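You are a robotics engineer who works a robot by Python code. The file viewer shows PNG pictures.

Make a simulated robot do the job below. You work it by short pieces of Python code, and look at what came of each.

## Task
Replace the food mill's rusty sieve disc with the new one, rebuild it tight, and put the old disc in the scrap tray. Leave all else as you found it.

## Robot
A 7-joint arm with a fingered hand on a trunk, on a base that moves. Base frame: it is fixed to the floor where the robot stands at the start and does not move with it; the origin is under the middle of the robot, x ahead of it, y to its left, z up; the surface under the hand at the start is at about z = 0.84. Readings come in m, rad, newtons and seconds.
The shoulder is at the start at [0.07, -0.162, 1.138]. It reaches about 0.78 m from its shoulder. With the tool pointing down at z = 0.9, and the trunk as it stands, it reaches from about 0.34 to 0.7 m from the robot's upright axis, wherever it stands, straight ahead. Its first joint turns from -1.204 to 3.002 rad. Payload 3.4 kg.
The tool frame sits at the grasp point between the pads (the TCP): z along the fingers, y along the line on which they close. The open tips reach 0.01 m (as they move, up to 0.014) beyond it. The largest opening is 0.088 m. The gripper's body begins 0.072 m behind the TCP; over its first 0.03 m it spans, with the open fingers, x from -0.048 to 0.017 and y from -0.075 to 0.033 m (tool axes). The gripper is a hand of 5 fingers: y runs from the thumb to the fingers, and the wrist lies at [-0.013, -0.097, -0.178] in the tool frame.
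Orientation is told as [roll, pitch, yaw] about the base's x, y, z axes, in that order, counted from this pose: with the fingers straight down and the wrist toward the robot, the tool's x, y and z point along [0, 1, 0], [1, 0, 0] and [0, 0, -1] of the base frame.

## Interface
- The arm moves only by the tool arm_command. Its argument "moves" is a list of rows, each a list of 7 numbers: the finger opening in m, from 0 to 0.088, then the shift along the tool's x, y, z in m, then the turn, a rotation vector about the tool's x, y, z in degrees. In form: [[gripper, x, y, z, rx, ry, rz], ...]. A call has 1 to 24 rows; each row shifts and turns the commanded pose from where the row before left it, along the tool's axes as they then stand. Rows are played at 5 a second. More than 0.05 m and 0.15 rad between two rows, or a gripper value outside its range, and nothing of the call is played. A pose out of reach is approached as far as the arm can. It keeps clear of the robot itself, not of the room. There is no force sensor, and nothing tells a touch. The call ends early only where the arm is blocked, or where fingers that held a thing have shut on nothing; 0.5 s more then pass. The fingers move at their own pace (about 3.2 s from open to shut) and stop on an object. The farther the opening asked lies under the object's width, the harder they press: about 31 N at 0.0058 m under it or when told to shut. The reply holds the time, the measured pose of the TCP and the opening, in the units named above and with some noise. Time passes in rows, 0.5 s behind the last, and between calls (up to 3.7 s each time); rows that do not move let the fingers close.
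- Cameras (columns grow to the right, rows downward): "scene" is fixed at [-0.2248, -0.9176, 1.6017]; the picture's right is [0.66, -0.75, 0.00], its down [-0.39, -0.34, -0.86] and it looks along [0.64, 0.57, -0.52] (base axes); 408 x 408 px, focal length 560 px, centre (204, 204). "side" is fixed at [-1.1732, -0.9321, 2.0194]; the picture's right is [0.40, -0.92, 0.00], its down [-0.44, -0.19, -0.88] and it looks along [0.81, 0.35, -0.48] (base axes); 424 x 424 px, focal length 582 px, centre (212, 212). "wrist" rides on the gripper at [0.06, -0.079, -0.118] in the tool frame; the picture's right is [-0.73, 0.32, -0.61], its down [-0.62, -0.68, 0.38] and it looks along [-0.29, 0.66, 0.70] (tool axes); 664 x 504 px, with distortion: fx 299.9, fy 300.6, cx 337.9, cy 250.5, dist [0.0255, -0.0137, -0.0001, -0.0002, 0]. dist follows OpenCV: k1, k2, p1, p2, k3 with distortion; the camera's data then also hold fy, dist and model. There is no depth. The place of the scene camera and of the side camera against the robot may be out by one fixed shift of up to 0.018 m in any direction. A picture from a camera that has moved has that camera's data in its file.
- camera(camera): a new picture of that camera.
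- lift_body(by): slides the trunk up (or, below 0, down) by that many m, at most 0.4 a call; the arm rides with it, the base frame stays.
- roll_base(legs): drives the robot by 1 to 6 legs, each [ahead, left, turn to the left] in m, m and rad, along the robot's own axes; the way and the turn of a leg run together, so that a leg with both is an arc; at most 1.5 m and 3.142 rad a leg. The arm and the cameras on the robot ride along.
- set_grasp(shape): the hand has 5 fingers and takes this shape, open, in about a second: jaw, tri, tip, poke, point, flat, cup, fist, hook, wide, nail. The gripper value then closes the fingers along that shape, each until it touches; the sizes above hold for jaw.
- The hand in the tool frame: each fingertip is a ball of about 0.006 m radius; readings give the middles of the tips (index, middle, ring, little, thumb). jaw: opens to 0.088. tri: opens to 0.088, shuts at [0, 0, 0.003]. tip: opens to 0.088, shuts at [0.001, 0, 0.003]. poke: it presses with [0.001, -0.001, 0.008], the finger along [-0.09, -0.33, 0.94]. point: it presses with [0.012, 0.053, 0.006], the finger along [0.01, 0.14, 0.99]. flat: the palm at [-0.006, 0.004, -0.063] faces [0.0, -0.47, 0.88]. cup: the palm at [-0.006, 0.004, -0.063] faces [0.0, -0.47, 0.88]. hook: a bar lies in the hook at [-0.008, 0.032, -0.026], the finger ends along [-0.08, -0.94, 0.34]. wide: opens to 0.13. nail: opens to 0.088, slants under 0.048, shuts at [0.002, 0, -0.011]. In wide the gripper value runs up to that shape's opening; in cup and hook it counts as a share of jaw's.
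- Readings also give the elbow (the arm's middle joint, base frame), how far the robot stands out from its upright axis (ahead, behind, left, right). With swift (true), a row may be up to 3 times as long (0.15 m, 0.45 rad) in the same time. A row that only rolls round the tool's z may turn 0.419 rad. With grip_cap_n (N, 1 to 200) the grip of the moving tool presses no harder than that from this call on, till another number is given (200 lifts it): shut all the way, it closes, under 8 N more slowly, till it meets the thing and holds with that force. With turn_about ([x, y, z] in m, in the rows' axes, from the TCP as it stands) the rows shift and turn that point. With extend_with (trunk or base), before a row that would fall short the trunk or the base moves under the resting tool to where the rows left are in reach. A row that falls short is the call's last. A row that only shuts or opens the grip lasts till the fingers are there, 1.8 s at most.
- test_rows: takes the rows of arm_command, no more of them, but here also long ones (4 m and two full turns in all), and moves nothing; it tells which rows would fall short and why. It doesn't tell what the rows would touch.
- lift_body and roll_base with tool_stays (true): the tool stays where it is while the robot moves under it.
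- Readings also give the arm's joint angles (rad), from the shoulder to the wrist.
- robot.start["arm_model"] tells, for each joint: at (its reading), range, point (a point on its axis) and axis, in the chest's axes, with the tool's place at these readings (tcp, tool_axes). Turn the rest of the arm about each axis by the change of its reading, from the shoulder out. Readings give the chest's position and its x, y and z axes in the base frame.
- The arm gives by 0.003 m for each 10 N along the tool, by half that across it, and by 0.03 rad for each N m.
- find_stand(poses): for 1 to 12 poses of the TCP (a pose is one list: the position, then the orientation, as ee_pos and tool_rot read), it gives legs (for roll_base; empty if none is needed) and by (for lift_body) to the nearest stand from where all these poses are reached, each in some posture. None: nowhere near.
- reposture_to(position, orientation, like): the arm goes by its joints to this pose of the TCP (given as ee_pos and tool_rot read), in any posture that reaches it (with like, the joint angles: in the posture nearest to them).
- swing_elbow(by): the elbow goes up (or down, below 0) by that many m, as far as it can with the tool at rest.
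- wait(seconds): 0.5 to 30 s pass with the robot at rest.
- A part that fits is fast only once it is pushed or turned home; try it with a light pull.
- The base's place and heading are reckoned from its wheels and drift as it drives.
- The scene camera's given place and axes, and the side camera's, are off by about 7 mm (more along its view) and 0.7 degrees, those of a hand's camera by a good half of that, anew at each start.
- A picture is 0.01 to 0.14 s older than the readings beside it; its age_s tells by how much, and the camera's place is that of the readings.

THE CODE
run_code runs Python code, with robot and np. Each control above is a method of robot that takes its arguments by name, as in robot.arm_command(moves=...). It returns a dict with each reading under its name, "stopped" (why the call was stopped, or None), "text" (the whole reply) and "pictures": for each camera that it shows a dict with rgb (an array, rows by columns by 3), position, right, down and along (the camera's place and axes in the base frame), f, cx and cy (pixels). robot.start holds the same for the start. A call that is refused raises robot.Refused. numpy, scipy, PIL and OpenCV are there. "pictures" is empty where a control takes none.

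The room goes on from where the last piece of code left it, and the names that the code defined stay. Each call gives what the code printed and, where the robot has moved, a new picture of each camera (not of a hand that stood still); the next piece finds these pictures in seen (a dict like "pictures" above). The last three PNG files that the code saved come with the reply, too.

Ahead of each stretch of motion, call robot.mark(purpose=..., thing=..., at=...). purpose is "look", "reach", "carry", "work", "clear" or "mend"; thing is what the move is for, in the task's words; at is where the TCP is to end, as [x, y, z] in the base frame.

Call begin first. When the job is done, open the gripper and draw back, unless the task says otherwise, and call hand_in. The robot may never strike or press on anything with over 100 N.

Request:
begin()

```text
The code runs in /workdir/runs/start0.
time: 0.0
ee_pos: [0.414, -0.018, 1.0462]
tool_rot: [0.003, -0.001, 0.0]
width: 0.0875
shape: jaw
fingertips: [[0.0052, 0.0494, 0.0021], [-0.0092, 0.05, 0.002], [-0.0231, 0.0499, -0.0003], [-0.0361, 0.0485, -0.0166], [-0.0008, -0.0505, 0.0012]]
joint angles: [2.267, 0.463, -1.953, 2.279, 1.365, -1.271, 1.843]
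elbow: [0.2985, -0.2774, 1.3169]
trunk travel left (down, up): [-0.624, 0.316]
robot x, y, heading: [-0.0015, -0.0001, -0.001]
stands out: [0.478, 0.261, 0.261, 0.344]
chest position: [0.0005, -0.0017, 1.1377]
chest axes: [[1.0, 0.0, -0.0006], [0.0, 1.0, 0.0012], [0.0006, -0.0012, 1.0]]
at 0 s; pictures: scene, wrist, side
```

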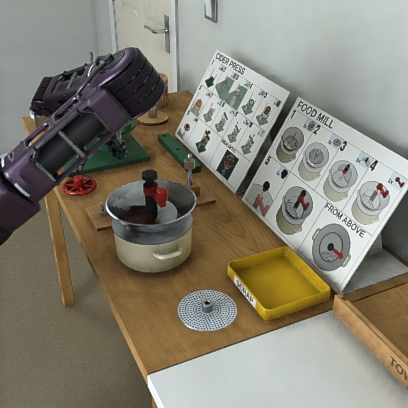

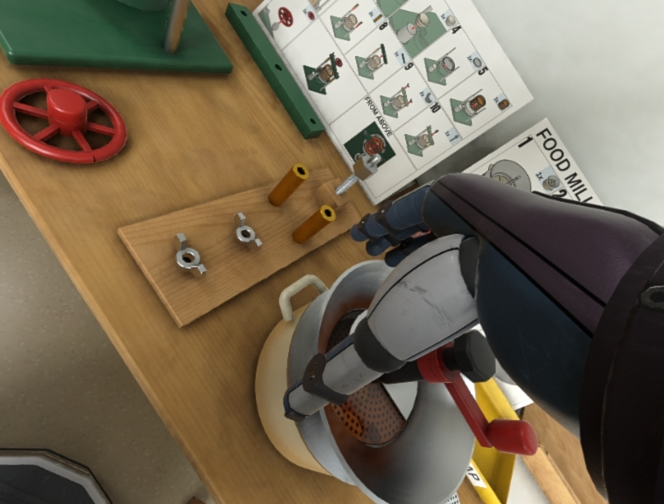

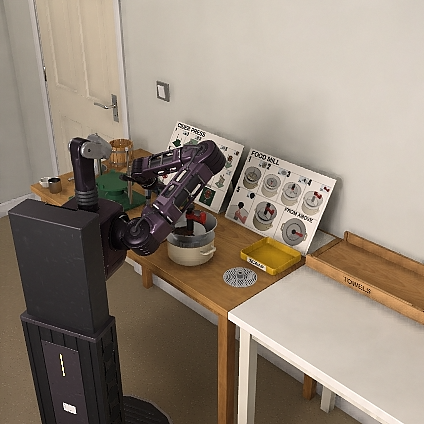

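```python
from PIL import Image
import cv2
S=robot.start
print(S.keys())
print(S['arm_model'])
for k,p in S['pictures'].items():
    print(k,{a:(b if a!='rgb' else b.shape) for a,b in p.items()})
def crop(p,box,s,name):
    im=Image.fromarray(p['rgb'] if isinstance(p,dict) else p).crop(box)
    im=im.resize((int(im.width*s),int(im.height*s)),Image.LANCZOS); im.save(name)
crop(S['pictures']['scene'],(235,85,408,295),5,'a.png')
crop(S['pictures']['scene'],(80,150,260,340),5,'b.png')
crop(S['pictures']['wrist'],(240,240,560,504),3,'c.png')
```

```text
dict_keys(['stopped', 'text', 'time', 'ee_pos', 'tool_rot', 'width', 'shape', 'fingertips', 'joint angles', 'elbow', 'trunk travel left (down, up)', 'robot x, y, heading', 'stands out', 'chest position', 'chest axes', 'pictures', 'arm_model'])
{'at': [2.26701, 0.46216, -1.9525, 2.27992, 1.36485, -1.2706, 1.84272], 'range': [[-1.15192, 2.96706], [-0.40143, 2.56563], [-2.56563, 2.56563], [0.03491, 2.51327], [-2.86234, 2.86234], [-1.41372, 1.41372], [-3.00197, 3.00197]], 'point': [[0.0693, -0.0938, 0.0002], [0.0693, -0.1603, 0.0002], [0.1329, -0.2016, 0.0535], [0.2972, -0.2742, 0.1773], [0.3203, -0.1915, 0.1567], [0.316, -0.0281, 0.0874], [0.3491, -0.0282, 0.0435]], 'axis': [[0.0, -1.0, 0.0012], [0.6417, -0.0009, -0.7669], [0.6864, -0.4453, 0.5749], [-0.4682, 0.3344, 0.8179], [-0.0246, 0.9203, -0.3903], [0.7689, 0.2669, 0.5809], [0.603, -0.0009, -0.7977]], 'slides': [False, False, False, False, False, False, False], 'tcp': [0.4131, -0.0157, -0.0903], 'tool_axes': [[0.002, 1.0, 0.0003], [1.0, -0.002, 0.0015], [0.0015, 0.0003, -1.0]]}
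scene {'position': array([-0.2248, -0.9176,  1.6017]), 'right': array([ 0.6612, -0.7502,  0.    ]), 'down': array([-0.3868, -0.3409, -0.8568]), 'along': array([ 0.6428,  0.5665, -0.5156]), 'f': 560.5, 'cx': 204.0, 'cy': 204.0, 'age_s': 0.038, 'rgb': (408, 408, 3)}
wrist {'position': array([0.3337, 0.0422, 1.1654]), 'right': array([ 0.3206, -0.7273,  0.6069]), 'down': array([-0.6833, -0.6212, -0.3836]), 'along': array([ 0.6561, -0.2917, -0.6961]), 'f': 299.9, 'cx': 337.9, 'cy': 250.5, 'fy': 300.6, 'dist': array([ 0.0255, -0.0137, -0.0001, -0.0002,  0.    ]), 'model': 'radial', 'age_s': 0.029, 'rgb': (504, 664, 3)}
side {'position': array([-1.1732, -0.9321,  2.0194]), 'right': array([ 0.3973, -0.9177,  0.    ]), 'down': array([-0.4377, -0.1895, -0.8789]), 'along': array([ 0.8066,  0.3492, -0.477 ]), 'f': 582.5, 'cx': 212.0, 'cy': 212.0, 'age_s': 0.037, 'rgb': (424, 424, 3)}
at 0 s; pictures: a.png, b.png, c.png
```

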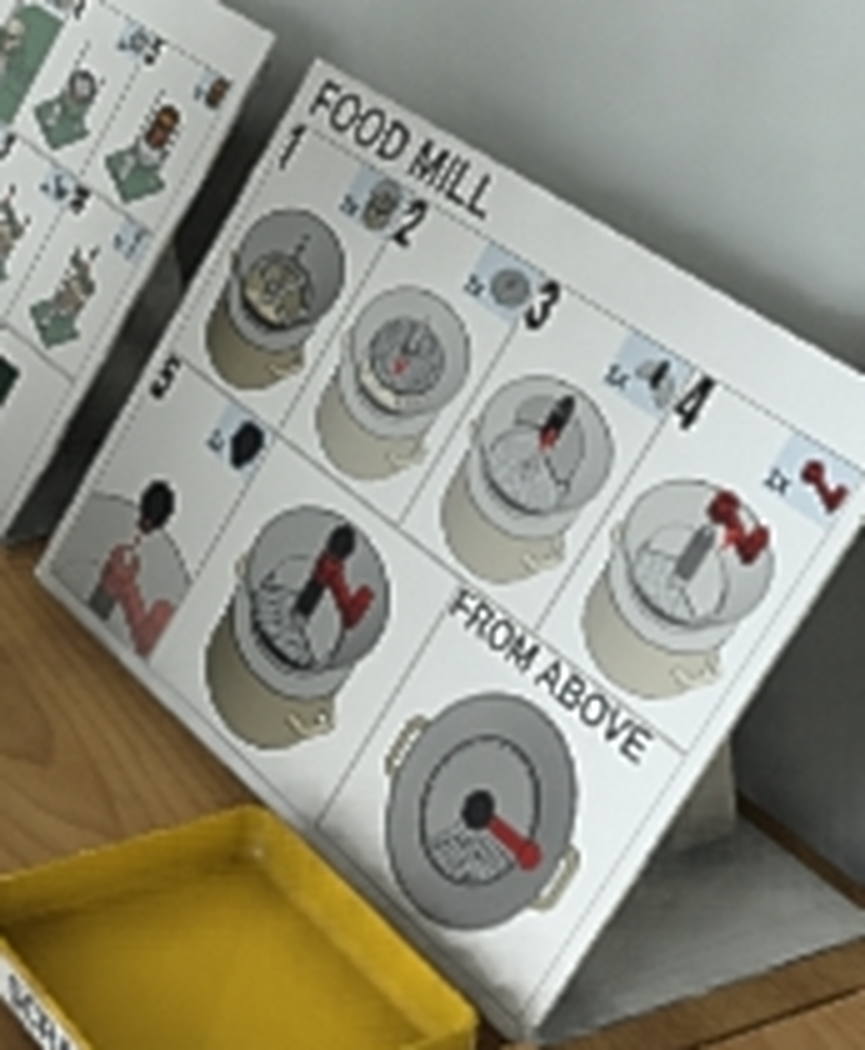

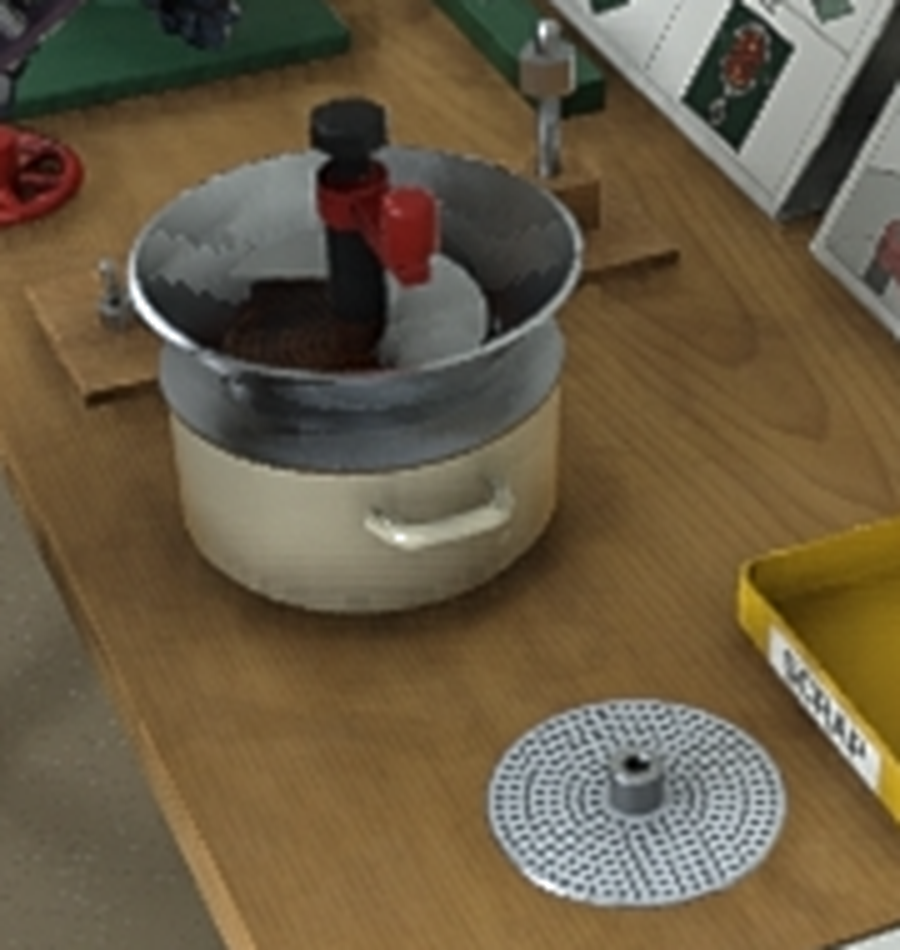

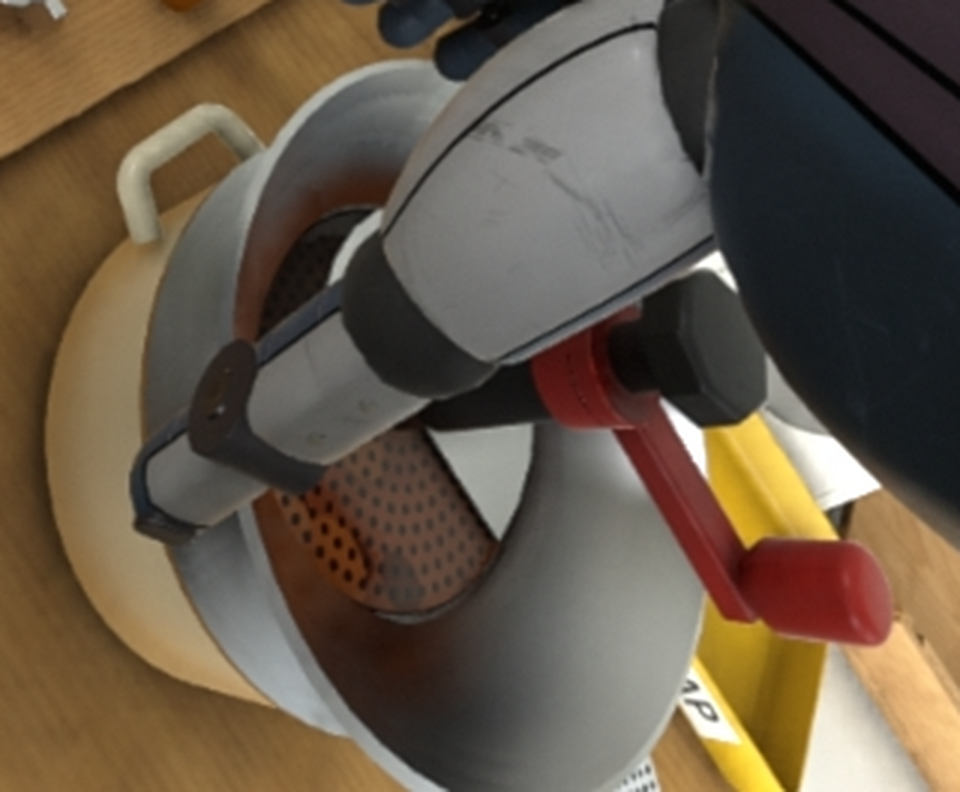

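```python
def avg(cam,n=8):
    ims=[]
    for i in range(n):
        r=robot.camera(camera=cam); p=r['pictures'][cam]; ims.append(p['rgb'].astype(float))
    q=dict(p); q['rgb']=np.clip(np.mean(ims,0),0,255).astype(np.uint8); q['std']=np.std(ims,0).mean()
    return q
sc0=avg('scene',12); wr0=avg('wrist',6); sd0=avg('side',12)
print(sc0['std'],wr0['std'],sd0['std'])
r=robot.camera(camera='wrist'); print(r['text'])
crop(sc0,(238,150,318,240),11,'a.png')
crop(sc0,(270,105,408,230),7,'b.png')
crop(sd0,(150,140,340,300),5,'c.png')
```

```text
0.7475037244097921 3.444473260964115 0.7401837970359628
taken
at 0 s; pictures: a.png, b.png, c.png
```

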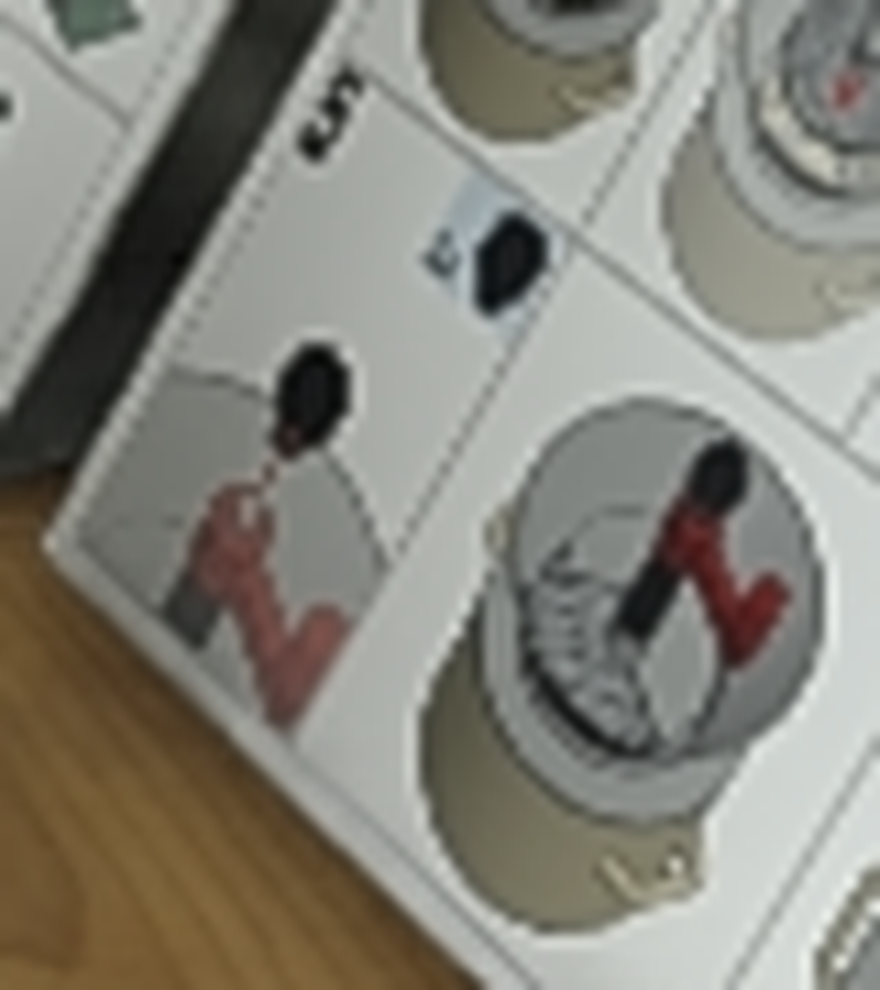

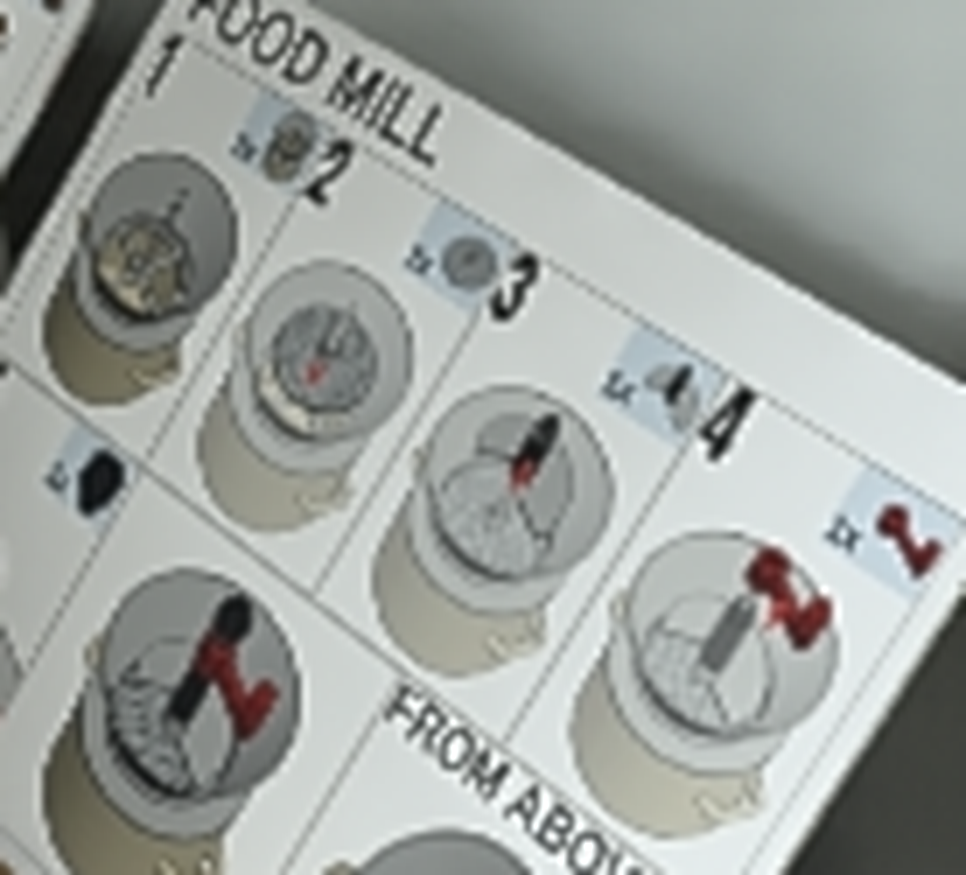

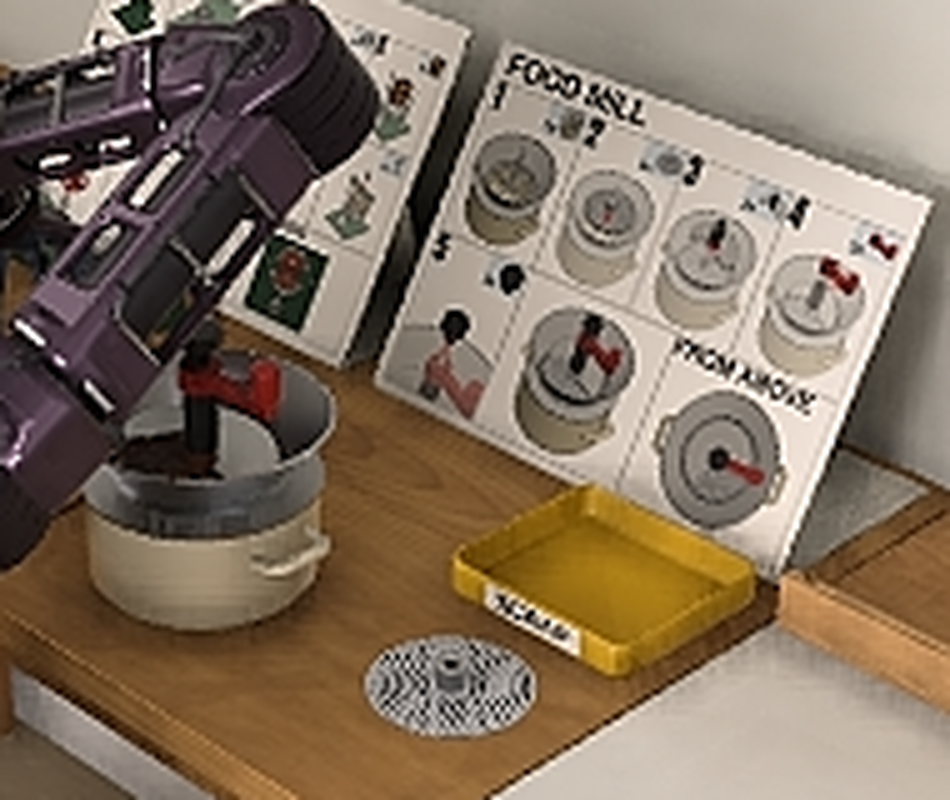

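```python
from scipy.spatial.transform import Rotation as Rot
from scipy.optimize import least_squares
def ray(p,u,v):
    fx=p['f']; fy=p.get('fy',fx)
    if 'dist' in p and p['dist'] is not None:
        K=np.array([[fx,0,p['cx']],[0,fy,p['cy']],[0,0,1]])
        x,y=cv2.undistortPoints(np.array([[[u,v]]],float),K,np.array(p['dist']))[0,0]
    else: x=(u-p['cx'])/fx; y=(v-p['cy'])/fy
    d=x*np.array(p['right'])+y*np.array(p['down'])+np.array(p['along'])
    return np.array(p['position']),d/np.linalg.norm(d)
def proj(p,X):
    X=np.atleast_2d(X)-np.array(p['position'])
    c=np.stack([X@p['right'],X@p['down'],X@p['along']],1)
    x=c[:,0]/c[:,2]; y=c[:,1]/c[:,2]
    if 'dist' in p and p['dist'] is not None:
        k1,k2,p1,p2,k3=p['dist']; r2=x*x+y*y; g=1+k1*r2+k2*r2*r2+k3*r2**3
        x,y=x*g+2*p1*x*y+p2*(r2+2*x*x), y*g+p1*(r2+2*y*y)+2*p2*x*y
    return np.stack([p['cx']+p['f']*x,p['cy']+p.get('fy',p['f'])*y],1)
def onz(p,u,v,z):
    o,d=ray(p,u,v); return o+d*(z-o[2])/d[2]
def tri(*obs):
    A=np.zeros((3,3)); b=np.zeros(3); rs=[ray(*o) for o in obs]
    for o,d in rs:
        M=np.eye(3)-np.outer(d,d); A+=M; b+=M@o
    X=np.linalg.solve(A,b)
    return X,[round(float(np.linalg.norm(np.cross(X-o,d))),4) for o,d in rs]
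def view(p,box,s,name,curves=(),pts=(),grid=10,gamma=1.0):
    rgb=p['rgb']
    if gamma!=1: rgb=(255*(rgb/255.)**gamma).astype(np.uint8)
    im=Image.fromarray(rgb).crop(box); im=np.array(im.resize((int(im.width*s),int(im.height*s)),Image.BICUBIC))
    def T(q): return (np.array(q)-np.array(box[:2])+PO)*s
    if grid:
        for u in range(-(-box[0]//grid)*grid,box[2],grid):
            x=int((u-box[0]+PO)*s); cv2.line(im,(x,0),(x,8),(255,255,0),1); 
            if (u//grid)%2==0: cv2.putText(im,str(u),(x-12,20),0,0.4,(255,255,0),1)
        for v in range(-(-box[1]//grid)*grid,box[3],grid):
            y=int((v-box[1]+PO)*s); cv2.line(im,(0,y),(8,y),(255,255,0),1); 
            if (v//grid)%2==0: cv2.putText(im,str(v),(10,y+4),0,0.4,(255,255,0),1)
    cols=[(0,255,0),(0,255,255),(255,0,255),(255,255,0),(80,160,255),(255,128,0)]
    for i,c in enumerate(curves):
        q=T(proj(p,c)); cv2.polylines(im,[np.round(q*16).astype(np.int32)],False,cols[i%6],1,cv2.LINE_AA,4)
    for i,c in enumerate(pts):
        q=T(proj(p,c))[0]; cv2.drawMarker(im,(int(q[0]),int(q[1])),cols[i%6],cv2.MARKER_CROSS,10,1)
    Image.fromarray(im).save(name)
PO=0.0
def circ(c,r,n=72):
    t=np.linspace(0,2*np.pi,n+1); return np.array(c)+r*np.stack([np.cos(t),np.sin(t),0*t],1)
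view(sc0,(125,160,185,230),14,'a.png',gamma=0.7)
view(wr0,(400,310,550,470),6,'b.png',gamma=0.7)
view(sd0,(170,195,225,245),16,'c.png',gamma=0.7)
```

```text
at 0 s; pictures: a.png, b.png, c.png
```

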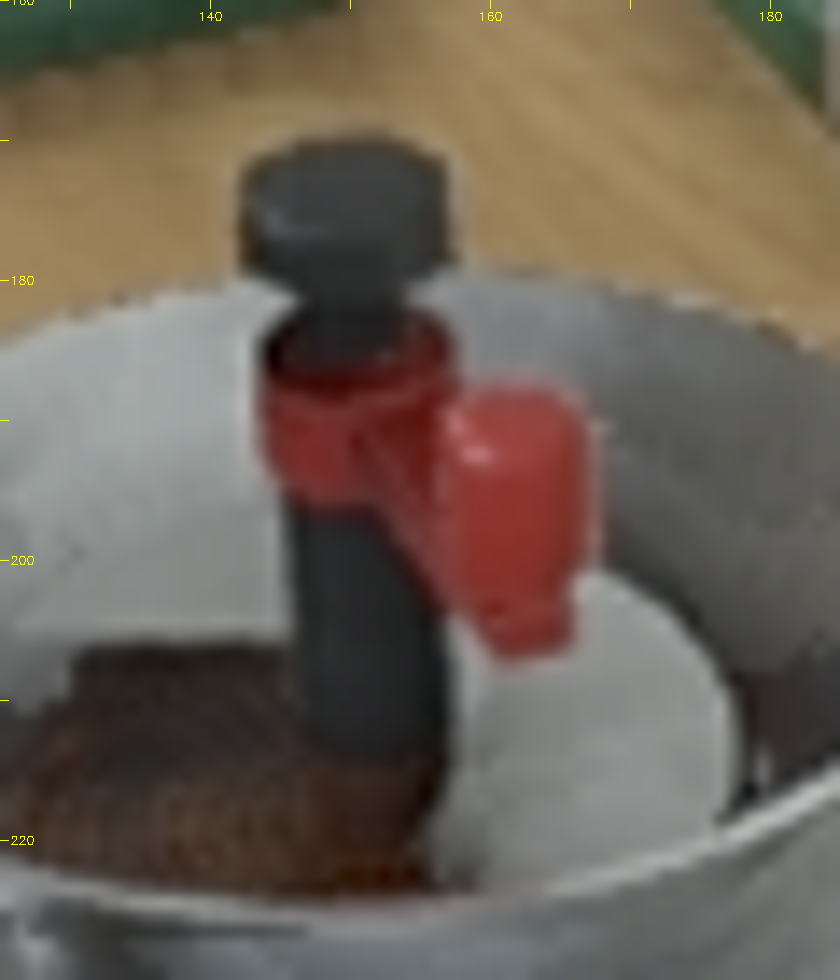

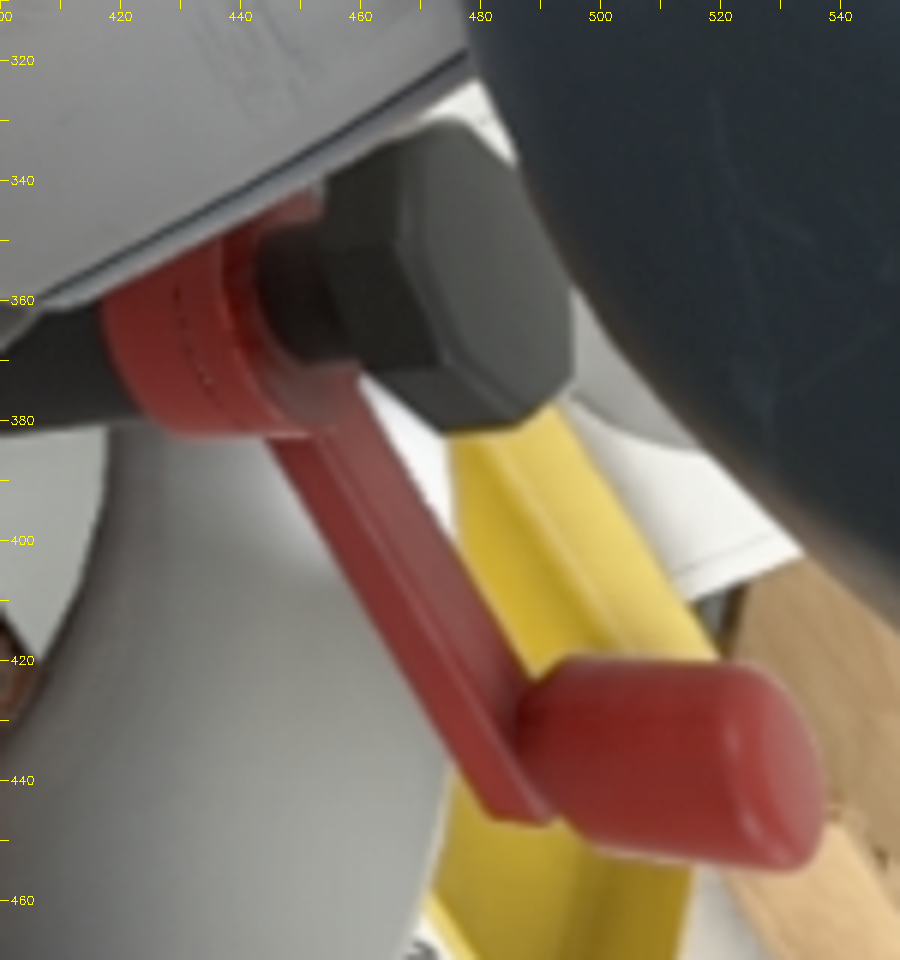

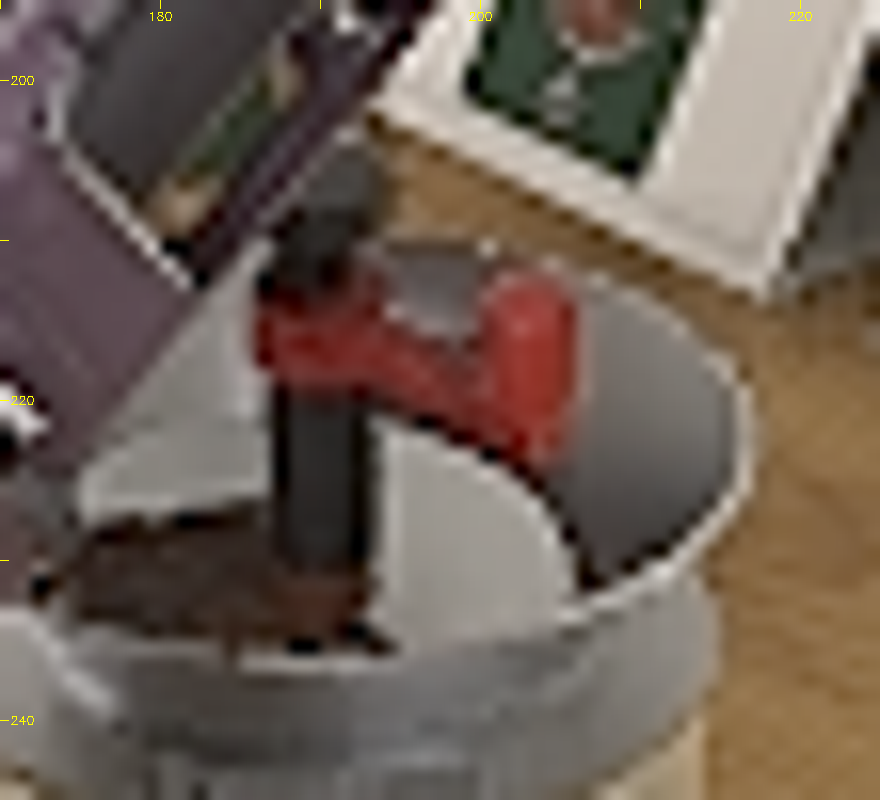

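```python
print('knob top',tri((sc0,149.6,173.6),(wr0,481.5,354)), tri((sc0,149.6,173.6),(wr0,481.5,354),(sd0,189.8,205.6)))
print('handle top',tri((sc0,162,190.5),(wr0,530,438)), tri((sc0,162,190.5),(wr0,530,438),(sd0,203,213.5)))
print('disc hub top',tri((sc0,207.2,302.8),(sd0,240.3,272.6)))
print('disc on table',onz(sc0,207.2,310.5,0.84),onz(sd0,240.2,277,0.84))
for nm,uv in dict(a=(228,263),b=(285,246),c=(331,288),d=(267,311)).items(): print('tray',nm,onz(sc0,*uv,0.865))
for uv in [(147,376),(23,118),(333,309),(97,230),(215,201),(85,208)]: print(uv,onz(sc0,*uv,0.84))
view(sc0,(95,160,205,280),8,'a.png',gamma=0.8)
view(wr0,(240,240,560,504),3,'b.png',gamma=0.8)
view(sc0,(170,280,245,340),12,'c.png')
```

```text
knob top (array([ 0.46892017, -0.15075693,  1.04920609]), [0.0077, 0.0077]) (array([ 0.4671589 , -0.14385504,  1.05274284]), [0.01, 0.0092, 0.0084])
handle top (array([ 0.43860695, -0.21660622,  1.04655442]), [0.0079, 0.0079]) (array([ 0.43778437, -0.20831871,  1.04966707]), [0.0108, 0.0091, 0.0084])
disc hub top (array([ 0.43062924, -0.34776474,  0.84886455]), [0.0024, 0.0024])
disc on table [ 0.41864761 -0.3590763   0.84      ] [ 0.42030505 -0.35042087  0.84      ]
tray a [ 0.54182406 -0.31138309  0.865     ]
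tray b [ 0.67652684 -0.36801133  0.865     ]
tray c [ 0.61559007 -0.52245326  0.865     ]
tray d [ 0.47297408 -0.46516535  0.865     ]
(147, 376) [ 0.22218888 -0.39105105  0.84      ]
(23, 118) [0.74409638 0.78979203 0.84      ]
(333, 309) [ 0.58918457 -0.5458471   0.84      ]
(97, 230) [0.45911655 0.03414081 0.84      ]
(215, 201) [ 0.75576342 -0.09242039  0.84      ]
(85, 208) [0.50470043 0.13847552 0.84      ]
at 0 s; pictures: a.png, b.png, c.png
```

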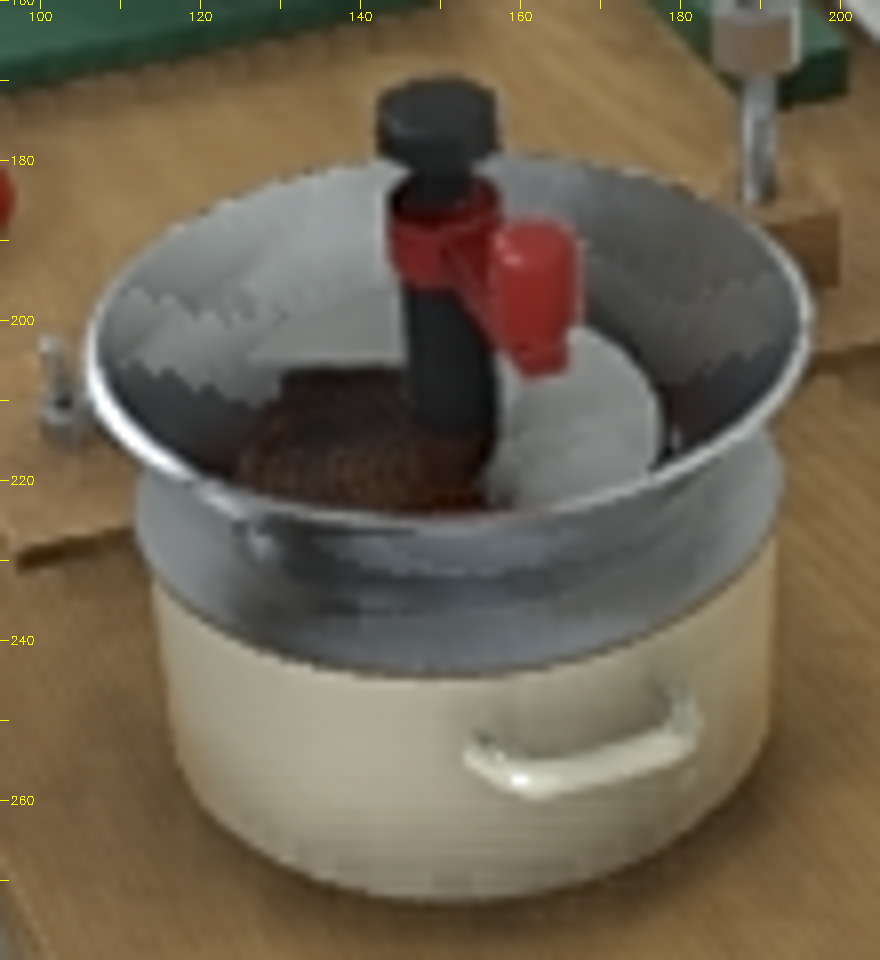

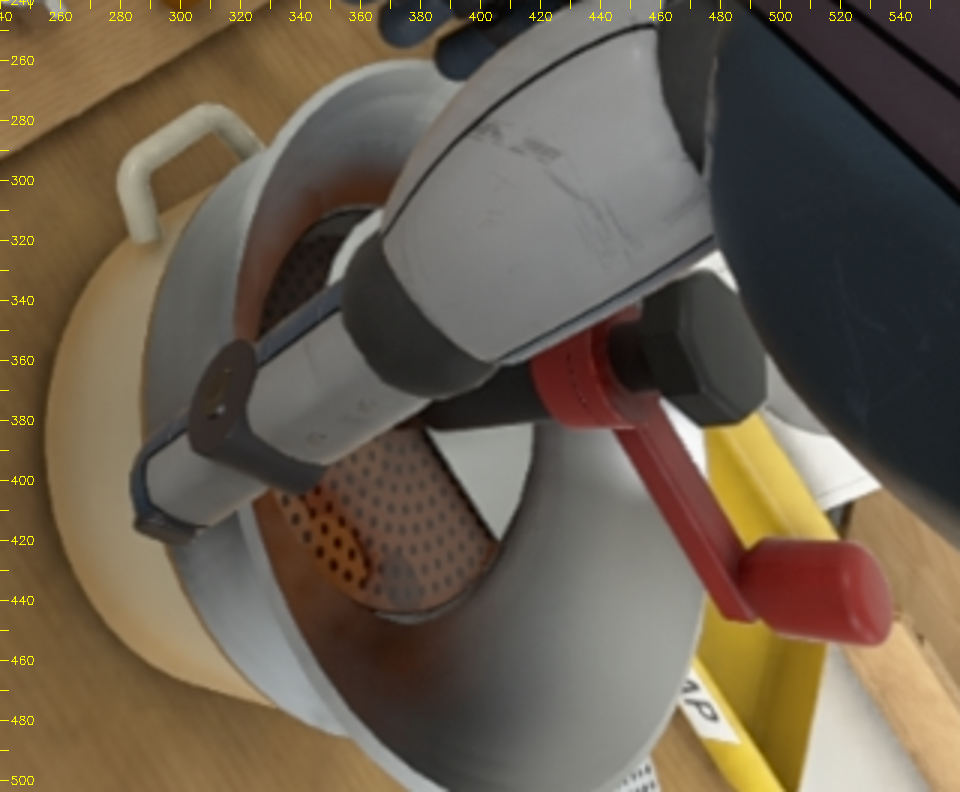

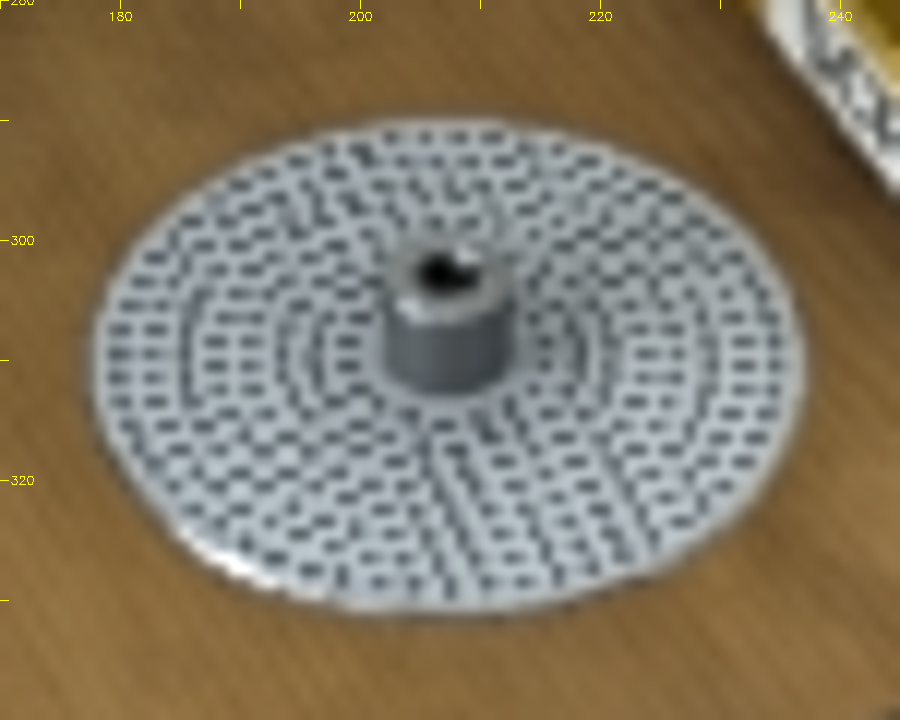

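```python
R0=np.array([[0,1,0],[1,0,0],[0,0,-1.]]).T
def Rof(rpy): return Rot.from_euler('xyz',rpy).as_matrix()@R0
def rpyof(R): return Rot.from_matrix(R@R0.T).as_euler('xyz')
def Ryaw(deg,tilt=0,tx=0): return Rot.from_euler('z',deg,degrees=True).as_matrix()@R0@Rot.from_euler('y',tilt,degrees=True).as_matrix()@Rot.from_euler('x',tx,degrees=True).as_matrix()
cmd=dict(p=np.array(S['ee_pos']),R=Rof(S['tool_rot']),g=0.088)
def rows_to(wps,start=None,step=0.03,astep=0.13):
    # wps: list of (p,R,g[,step])
    c=start or cmd; p,R,g=c['p'].copy(),c['R'].copy(),c['g']; rows=[]; poses=[]
    for w in wps:
        p1=np.array(w[0],float) if w[0] is not None else p; R1=w[1] if w[1] is not None else R; g1=w[2] if w[2] is not None else g
        st=w[3] if len(w)>3 else step
        rv=Rot.from_matrix(R.T@R1).as_rotvec()
        n=max(1,int(np.ceil(np.linalg.norm(p1-p)/st-1e-6)),int(np.ceil(np.linalg.norm(rv)/astep-1e-6)))
        pa,Ra=p.copy(),R.copy()
        for i in range(1,n+1):
            pn=pa+(p1-pa)*i/n; Rn=Ra@Rot.from_rotvec(rv*i/n).as_matrix()
            rows.append([float(g1),*map(float,R.T@(pn-p)),*map(float,np.degrees(Rot.from_matrix(R.T@Rn).as_rotvec()))]); p,R=pn,Rn; poses.append((p,R,g1))
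        g=g1
    return rows,poses
K=np.array([0.469,-0.148,1.045])
for y0 in (-90,-60,-30,0):
    rows,_=rows_to([((0.43,-0.06,1.10),Ryaw(y0/3),0.06),(K+[0,0,0.05],Ryaw(y0),0.06),(K,None,None)],step=1,astep=3)
    rows+=[[0.06,0,0,0,0,0,-15]]*18
    print(y0,robot.test_rows(moves=rows)['text'])
```

```text
-90 would fall short: row 2, 3, 18, 19, 20, 21 (row 2: joint 3, 6 at its end (1 is at the shoulder); short by 0.016 m and 0.157 rad; the last pose is in reach with the trunk moved by 0.25 m; with extend_with the robot looks for a place from which the rows are in reach)
fingertips at the last pose, as now bent (base frame): [[0.42, -0.152, 1.044], [0.419, -0.138, 1.043], [0.419, -0.124, 1.046], [0.421, -0.111, 1.062], [0.519, -0.147, 1.045]]
-60 would fall short: row 16, 17, 18, 19, 20, 21 (row 16: joint 5, 6 at its end (1 is at the shoulder); short by 0.003 m and 0.157 rad; the last pose is in reach with the trunk moved by 0.25 m; with extend_with the robot looks for a place from which the rows are in reach)
fingertips at the last pose, as now bent (base frame): [[0.429, -0.176, 1.044], [0.421, -0.164, 1.043], [0.414, -0.152, 1.046], [0.409, -0.14, 1.062], [0.512, -0.122, 1.045]]
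-30 would fall short: row 14, 15, 16, 17, 18, 19, 20, 21 (row 14: joint 5, 6 at its end (1 is at the shoulder); short by 0.002 m and 0.157 rad; the last pose is in reach with the trunk moved by 0.2 m; with extend_with the robot looks for a place from which the rows are in reach)
fingertips at the last pose, as now bent (base frame): [[0.448, -0.192, 1.044], [0.436, -0.186, 1.043], [0.424, -0.179, 1.046], [0.413, -0.17, 1.062], [0.494, -0.104, 1.045]]
0 would fall short: row 12, 13, 14, 15, 16, 17, 18, 19, 20, 21 (row 12: joint 5, 6 at its end (1 is at the shoulder); short by 0.002 m and 0.157 rad; the last pose is in reach with the trunk moved by 0.05 m; with extend_with the robot looks for a place from which the rows are in reach)
fingertips at the last pose, as now bent (base frame): [[0.474, -0.196, 1.044], [0.46, -0.197, 1.043], [0.446, -0.197, 1.046], [0.433, -0.195, 1.062], [0.469, -0.097, 1.045]]
at 0 s; pictures: scene, wrist, side
```

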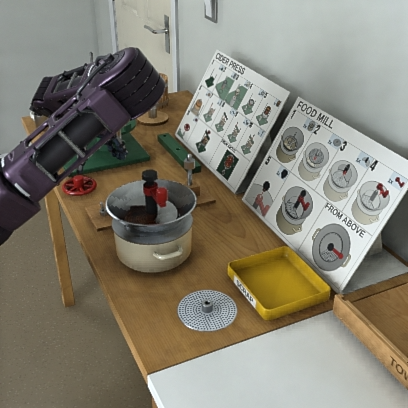

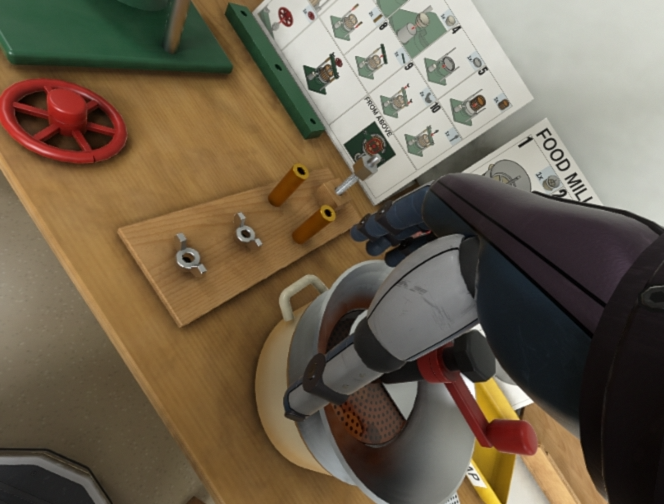

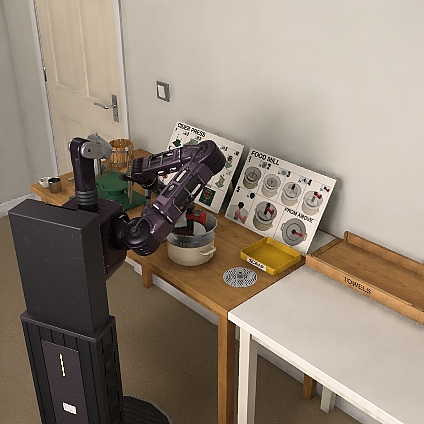

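```python
AM=S['arm_model']; q0=np.array(AM['at']); RNG=np.array(AM['range']); PT=np.array(AM['point']); AX=np.array(AM['axis']); AX/=np.linalg.norm(AX,axis=1)[:,None]
def fk(q,chest=np.array(S['chest position'])):
    R=np.eye(3); t=np.zeros(3); pts=[]
    for i in range(7):
        pts.append(R@PT[i]+t+chest)
        Ri=Rot.from_rotvec(AX[i]*(q[i]-q0[i])).as_matrix()
        t=R@(PT[i]-Ri@PT[i])+t; R=R@Ri
    return R@np.array(AM['tcp'])+t+chest,R@np.array(AM['tool_axes']).T,np.array(pts)
def ik(p,R,qi,dz=0,dxy=(0,0)):
    ch=np.array(S['chest position'])+[*dxy,dz]; mid=RNG.mean(1); half=(RNG[:,1]-RNG[:,0])/2
    def f(q):
        a,B,_=fk(q,ch); return np.r_[(a-p)*100,Rot.from_matrix(B@R.T).as_rotvec()*30,0.3*((q-mid)/half)**5,0.02*(q-qi)]
    s=least_squares(f,np.clip(qi,RNG[:,0]+1e-3,RNG[:,1]-1e-3),bounds=(RNG[:,0],RNG[:,1]),max_nfev=60)
    return s.x,np.linalg.norm(s.fun[:6])
np.set_printoptions(precision=4,suppress=True,linewidth=160)
for dz in (0,0.12,0.24):
    print('dz',dz)
    qc,_=ik(K,Ryaw(0),q0,dz)
    for seq in (range(0,-121,-30),range(30,211,30)):
        q=qc
        for y in seq:
            q,e=ik(K,Ryaw(y),q,dz); print(y,q.round(2),round(e,2),'margin',np.minimum(q-RNG[:,0],RNG[:,1]-q).min().round(2),'elbow',fk(q,np.array(S['chest position'])+[0,0,dz])[2][3].round(2))
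```

```text
dz 0
0 [ 2.27  0.88 -2.1   2.19  1.3  -1.16  1.36] 0.0 margin 0.26 elbow [ 0.24 -0.39  1.27]
-30 [ 2.45  0.59 -2.34  2.15  1.43 -1.24  1.94] 0.0 margin 0.18 elbow [ 0.26 -0.32  1.33]
-60 [ 2.5   0.31 -2.49  1.98  1.77 -1.28  2.29] 0.0 margin 0.07 elbow [ 0.27 -0.24  1.37]
-90 [ 2.45  0.16 -2.57  1.76  2.09 -1.41  2.53] 0.39 margin 0.0 elbow [ 0.28 -0.2   1.36]
-120 [ 2.41  0.19 -2.57  1.75  2.28 -1.41  2.94] 5.31 margin 0.0 elbow [ 0.29 -0.2   1.35]
30 [ 2.03  1.05 -1.82  2.1   1.5  -1.03  0.59] 0.0 margin 0.38 elbow [ 0.23 -0.42  1.21]
60 [ 1.92  1.05 -1.73  1.9   1.92 -1.02 -0.23] 0.0 margin 0.4 elbow [ 0.24 -0.42  1.2 ]
90 [ 1.97  0.92 -1.86  1.66  2.33 -1.19 -0.97] 0.0 margin 0.23 elbow [ 0.26 -0.39  1.21]
120 [ 2.12  0.69 -2.2   1.42  2.68 -1.41 -1.65] 0.02 margin 0.0 elbow [ 0.29 -0.34  1.25]
150 [ 2.28  0.45 -2.57  1.48  2.86 -1.41 -2.24] 3.9 margin 0.0 elbow [ 0.3  -0.28  1.31]
180 [ 2.31  0.36 -2.57  1.6   2.69 -1.41 -2.59] 7.04 margin 0.0 elbow [ 0.3  -0.26  1.32]
210 [ 2.35  0.26 -2.57  1.69  2.49 -1.41 -2.95] 7.58 margin 0.0 elbow [ 0.3  -0.23  1.33]
dz 0.12
0 [ 1.85  0.91 -2.06  2.23  0.86 -1.15  1.54] 0.0 margin 0.26 elbow [ 0.27 -0.39  1.3 ]
-30 [ 2.1   0.58 -2.37  2.19  1.05 -1.25  2.22] 0.01 margin 0.16 elbow [ 0.31 -0.31  1.38]
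-60 [ 2.16  0.32 -2.48  2.02  1.45 -1.27  2.59] 0.01 margin 0.08 elbow [ 0.33 -0.24  1.41]
-90 [ 2.16  0.16 -2.57  1.79  1.88 -1.3   2.77] 0.01 margin 0.0 elbow [ 0.34 -0.2   1.41]
-120 [ 2.09  0.16 -2.57  1.59  2.17 -1.41  3.  ] 1.01 margin 0.0 elbow [ 0.35 -0.2   1.39]
30 [ 1.54  1.08 -1.66  2.14  1.1  -0.94  0.69] 0.0 margin 0.37 elbow [ 0.24 -0.42  1.25]
60 [ 1.45  1.07 -1.54  1.94  1.63 -0.89 -0.23] 0.0 margin 0.53 elbow [ 0.24 -0.42  1.24]
90 [ 1.57  0.96 -1.69  1.69  2.09 -1.05 -1.01] 0.0 margin 0.36 elbow [ 0.27 -0.4   1.25]
120 [ 1.76  0.76 -2.01  1.46  2.42 -1.27 -1.65] 0.01 margin 0.14 elbow [ 0.31 -0.35  1.29]
150 [ 1.96  0.43 -2.51  1.29  2.76 -1.41 -2.32] 0.07 margin 0.0 elbow [ 0.34 -0.28  1.35]
180 [ 2.02  0.32 -2.57  1.4   2.62 -1.41 -2.66] 2.53 margin 0.0 elbow [ 0.35 -0.24  1.36]
210 [ 2.05  0.23 -2.57  1.51  2.39 -1.41 -2.97] 2.96 margin 0.0 elbow [ 0.35 -0.22  1.38]
dz 0.24
0 [ 1.35  0.89 -1.89  2.08  0.49 -1.12  1.56] 0.0 margin 0.29 elbow [ 0.28 -0.38  1.32]
-30 [ 1.69  0.56 -2.33  2.04  0.72 -1.29  2.33] 0.01 margin 0.12 elbow [ 0.34 -0.31  1.39]
-60 [ 1.78  0.32 -2.46  1.88  1.16 -1.3   2.74] 0.01 margin 0.11 elbow [ 0.37 -0.24  1.42]
-90 [ 1.79  0.18 -2.51  1.64  1.62 -1.3   2.92] 0.01 margin 0.05 elbow [ 0.37 -0.2   1.42]
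-120 [ 1.75  0.12 -2.57  1.35  2.04 -1.36  3.  ] 0.79 margin 0.0 elbow [ 0.38 -0.18  1.41]
30 [ 1.05  1.01 -1.48  1.99  0.78 -0.82  0.68] 0.0 margin 0.52 elbow [ 0.23 -0.41  1.29]
60 [ 1.01  0.99 -1.36  1.8   1.42 -0.77 -0.34] 0.0 margin 0.65 elbow [ 0.24 -0.4   1.28]
90 [ 1.18  0.89 -1.52  1.55  1.93 -0.96 -1.14] 0.0 margin 0.46 elbow [ 0.27 -0.38  1.3 ]
120 [ 1.41  0.7  -1.87  1.31  2.26 -1.18 -1.76] 0.0 margin 0.23 elbow [ 0.32 -0.34  1.33]
150 [ 1.56  0.47 -2.2   1.12  2.45 -1.37 -2.28] 0.02 margin 0.04 elbow [ 0.36 -0.28  1.36]
180 [ 1.67  0.23 -2.57  1.08  2.58 -1.41 -2.77] 0.14 margin 0.0 elbow [ 0.38 -0.22  1.39]
210 [ 1.71  0.17 -2.54  1.21  2.29 -1.41 -3.  ] 0.51 margin 0.0 elbow [ 0.38 -0.2   1.4 ]
at 0 s; pictures: none, as the robot has not moved
```

```python
LOG=[]
def rd(r):
    global last
    last=r; LOG.append({k:v for k,v in r.items() if k!='pictures'})
    print('t',r['time'],'stopped',r['stopped'],'pos',r['ee_pos'],'rpy',np.degrees(r['tool_rot']).round(1),'w',r['width'])
robot.mark(purpose='reach',thing='black knob of the food mill',at=[0.469,-0.148,1.045])
r=robot.lift_body(by=0.10); rd(r); print(r['text'])
wr1=avg('wrist',5); sc1=avg('scene',4)
view(wr1,(240,240,560,504),3,'b.png',gamma=0.8)
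```

```text
t 1.8 stopped None pos [0.4146, -0.0183, 1.1464] rpy [0.2 0.  0. ] w 0.0875
time: 1.8
ee_pos: [0.4146, -0.0183, 1.1464]
tool_rot: [0.003, 0.0, 0.0]
width: 0.0875
shape: jaw
fingertips: [[0.0052, 0.0494, 0.0021], [-0.0092, 0.05, 0.002], [-0.0231, 0.0499, -0.0003], [-0.0361, 0.0485, -0.0166], [-0.0008, -0.0505, 0.0012]]
joint angles: [2.265, 0.461, -1.957, 2.281, 1.361, -1.267, 1.845]
elbow: [0.2965, -0.2756, 1.4129]
trunk travel left (down, up): [-0.724, 0.216]
robot x, y, heading: [-0.0015, -0.0001, -0.001]
stands out: [0.479, 0.261, 0.261, 0.344]
chest position: [0.0015, -0.002, 1.2386]
chest axes: [[1.0, 0.0, -0.0008], [0.0, 1.0, 0.0012], [0.0008, -0.0012, 1.0]]
at 2 s; pictures: scene, wrist, side, b.png
```

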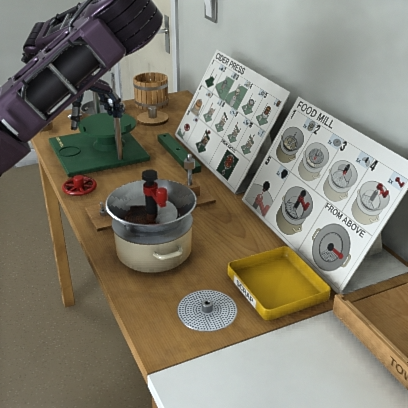

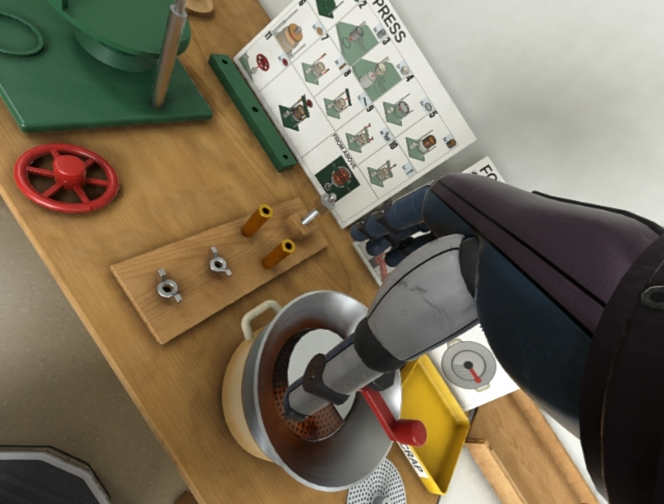

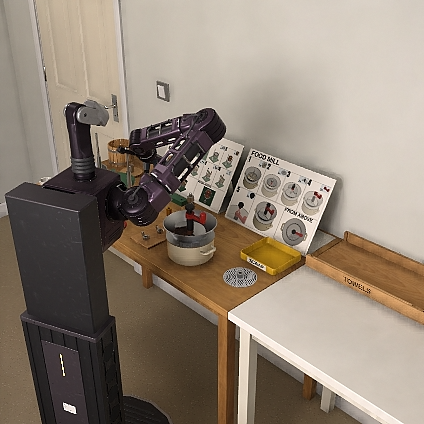

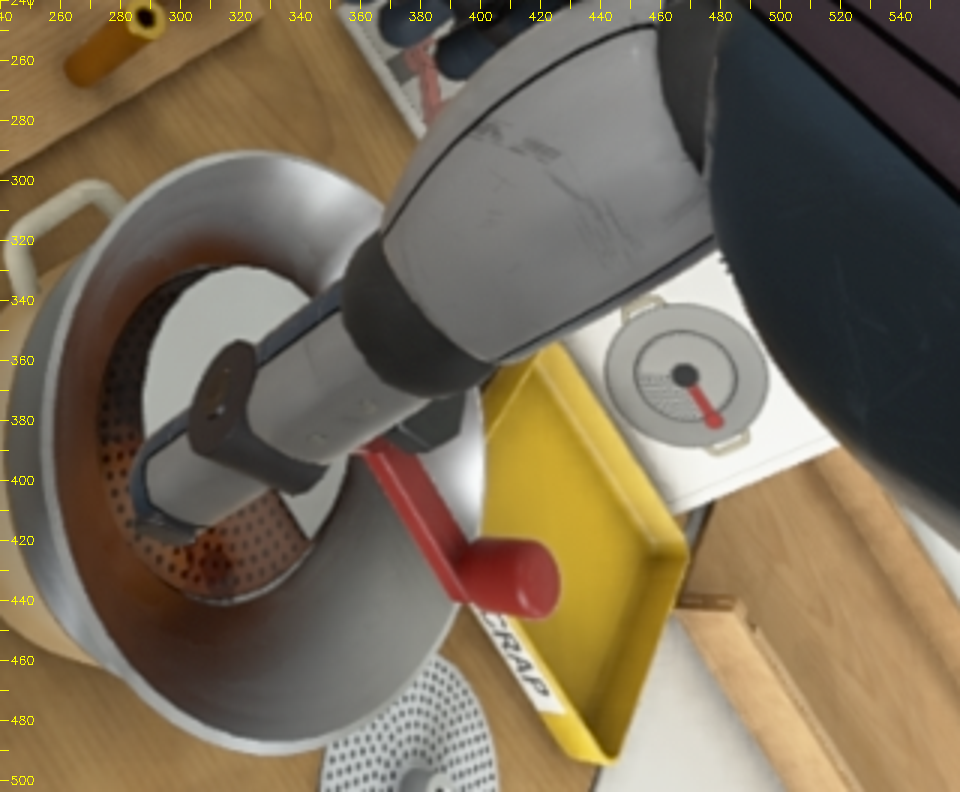

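```python
def snap(n=4,scene=True):
    w=avg('wrist',n); w['tp']=np.array(last['ee_pos']); w['tR']=Rof(last['tool_rot']); w['tips']=np.array(last['fingertips'])
    return (w,avg('scene',3)) if scene else w
wr0['tp']=np.array(S['ee_pos']); wr0['tR']=Rof(S['tool_rot']); wr1['tp']=np.array(last['ee_pos']); wr1['tR']=Rof(last['tool_rot'])
print('handle top',tri((wr1,416.5,433.5),(wr0,530,438)))
r=robot.set_grasp(shape='tri'); rd(r); print(r['fingertips'])
cmd=dict(p=np.array(r['ee_pos']),R=Rof(r['tool_rot']),g=0.088)
def go(wps,step=0.03,astep=0.13,**kw):
    rows,poses=rows_to(wps,step=step,astep=astep)
    for i in range(0,len(rows),24):
        r=robot.arm_command(moves=rows[i:i+24],**kw)
        p,R,g=poses[min(i+24,len(rows))-1]; cmd.update(p=p,R=R,g=g); rd(r)
        print('   err mm',((np.array(r['ee_pos'])-p)*1000).round(1),'deg',np.degrees(Rot.from_matrix(Rof(r['tool_rot'])@R.T).as_rotvec()).round(2))
        if r['stopped']: print(r['text']); break
    return r
r=go([((0.466,-0.145,1.095),Ryaw(-55),0.065)])
print(r['text'])
wr2,sc2=snap()
view(wr2,(220,160,480,400),4,'b.png',gamma=0.8)
```

```text
handle top (array([ 0.4258, -0.1957,  1.0505]), [0.0004, 0.0004])
t 2.7 stopped None pos [0.4146, -0.0183, 1.1469] rpy [ 0.2 -0.1  0. ] w 0.0864
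[[0.0064, 0.0489, 0.0023], [-0.0059, 0.0501, 0.003], [-0.021, -0.0065, -0.0418], [-0.0304, -0.0067, -0.0459], [-0.0008, -0.0505, 0.0012]]
t 4.9 stopped None pos [0.4657, -0.1463, 1.0941] rpy [  0.1  -0.2 -55.1] w 0.0632
   err mm [-0.3 -1.3 -0.9] deg [-0.11 -0.15 -0.06]
time: 4.9
ee_pos: [0.4657, -0.1463, 1.0941]
tool_rot: [0.001, -0.003, -0.961]
width: 0.0632
shape: tri
fingertips: [[0.0074, 0.038, 0.0028], [-0.0065, 0.0392, 0.0033], [-0.0204, -0.0063, -0.0454], [-0.0301, -0.0076, -0.0508], [0.0003, -0.0389, 0.0022]]
joint angles: [2.347, 0.374, -2.435, 2.073, 1.546, -1.3, 2.407]
elbow: [0.2947, -0.2557, 1.4275]
joints allow a turn about the tool's z of: [0.698, -1.571]
trunk travel left (down, up): [-0.724, 0.216]
robot x, y, heading: [-0.0015, -0.0001, -0.001]
stands out: [0.508, 0.261, 0.261, 0.329]
chest position: [0.0016, -0.0021, 1.2388]
chest axes: [[1.0, 0.0, -0.0009], [0.0, 1.0, 0.0013], [0.0009, -0.0013, 1.0]]
at 5 s; pictures: scene, wrist, side, b.png
```

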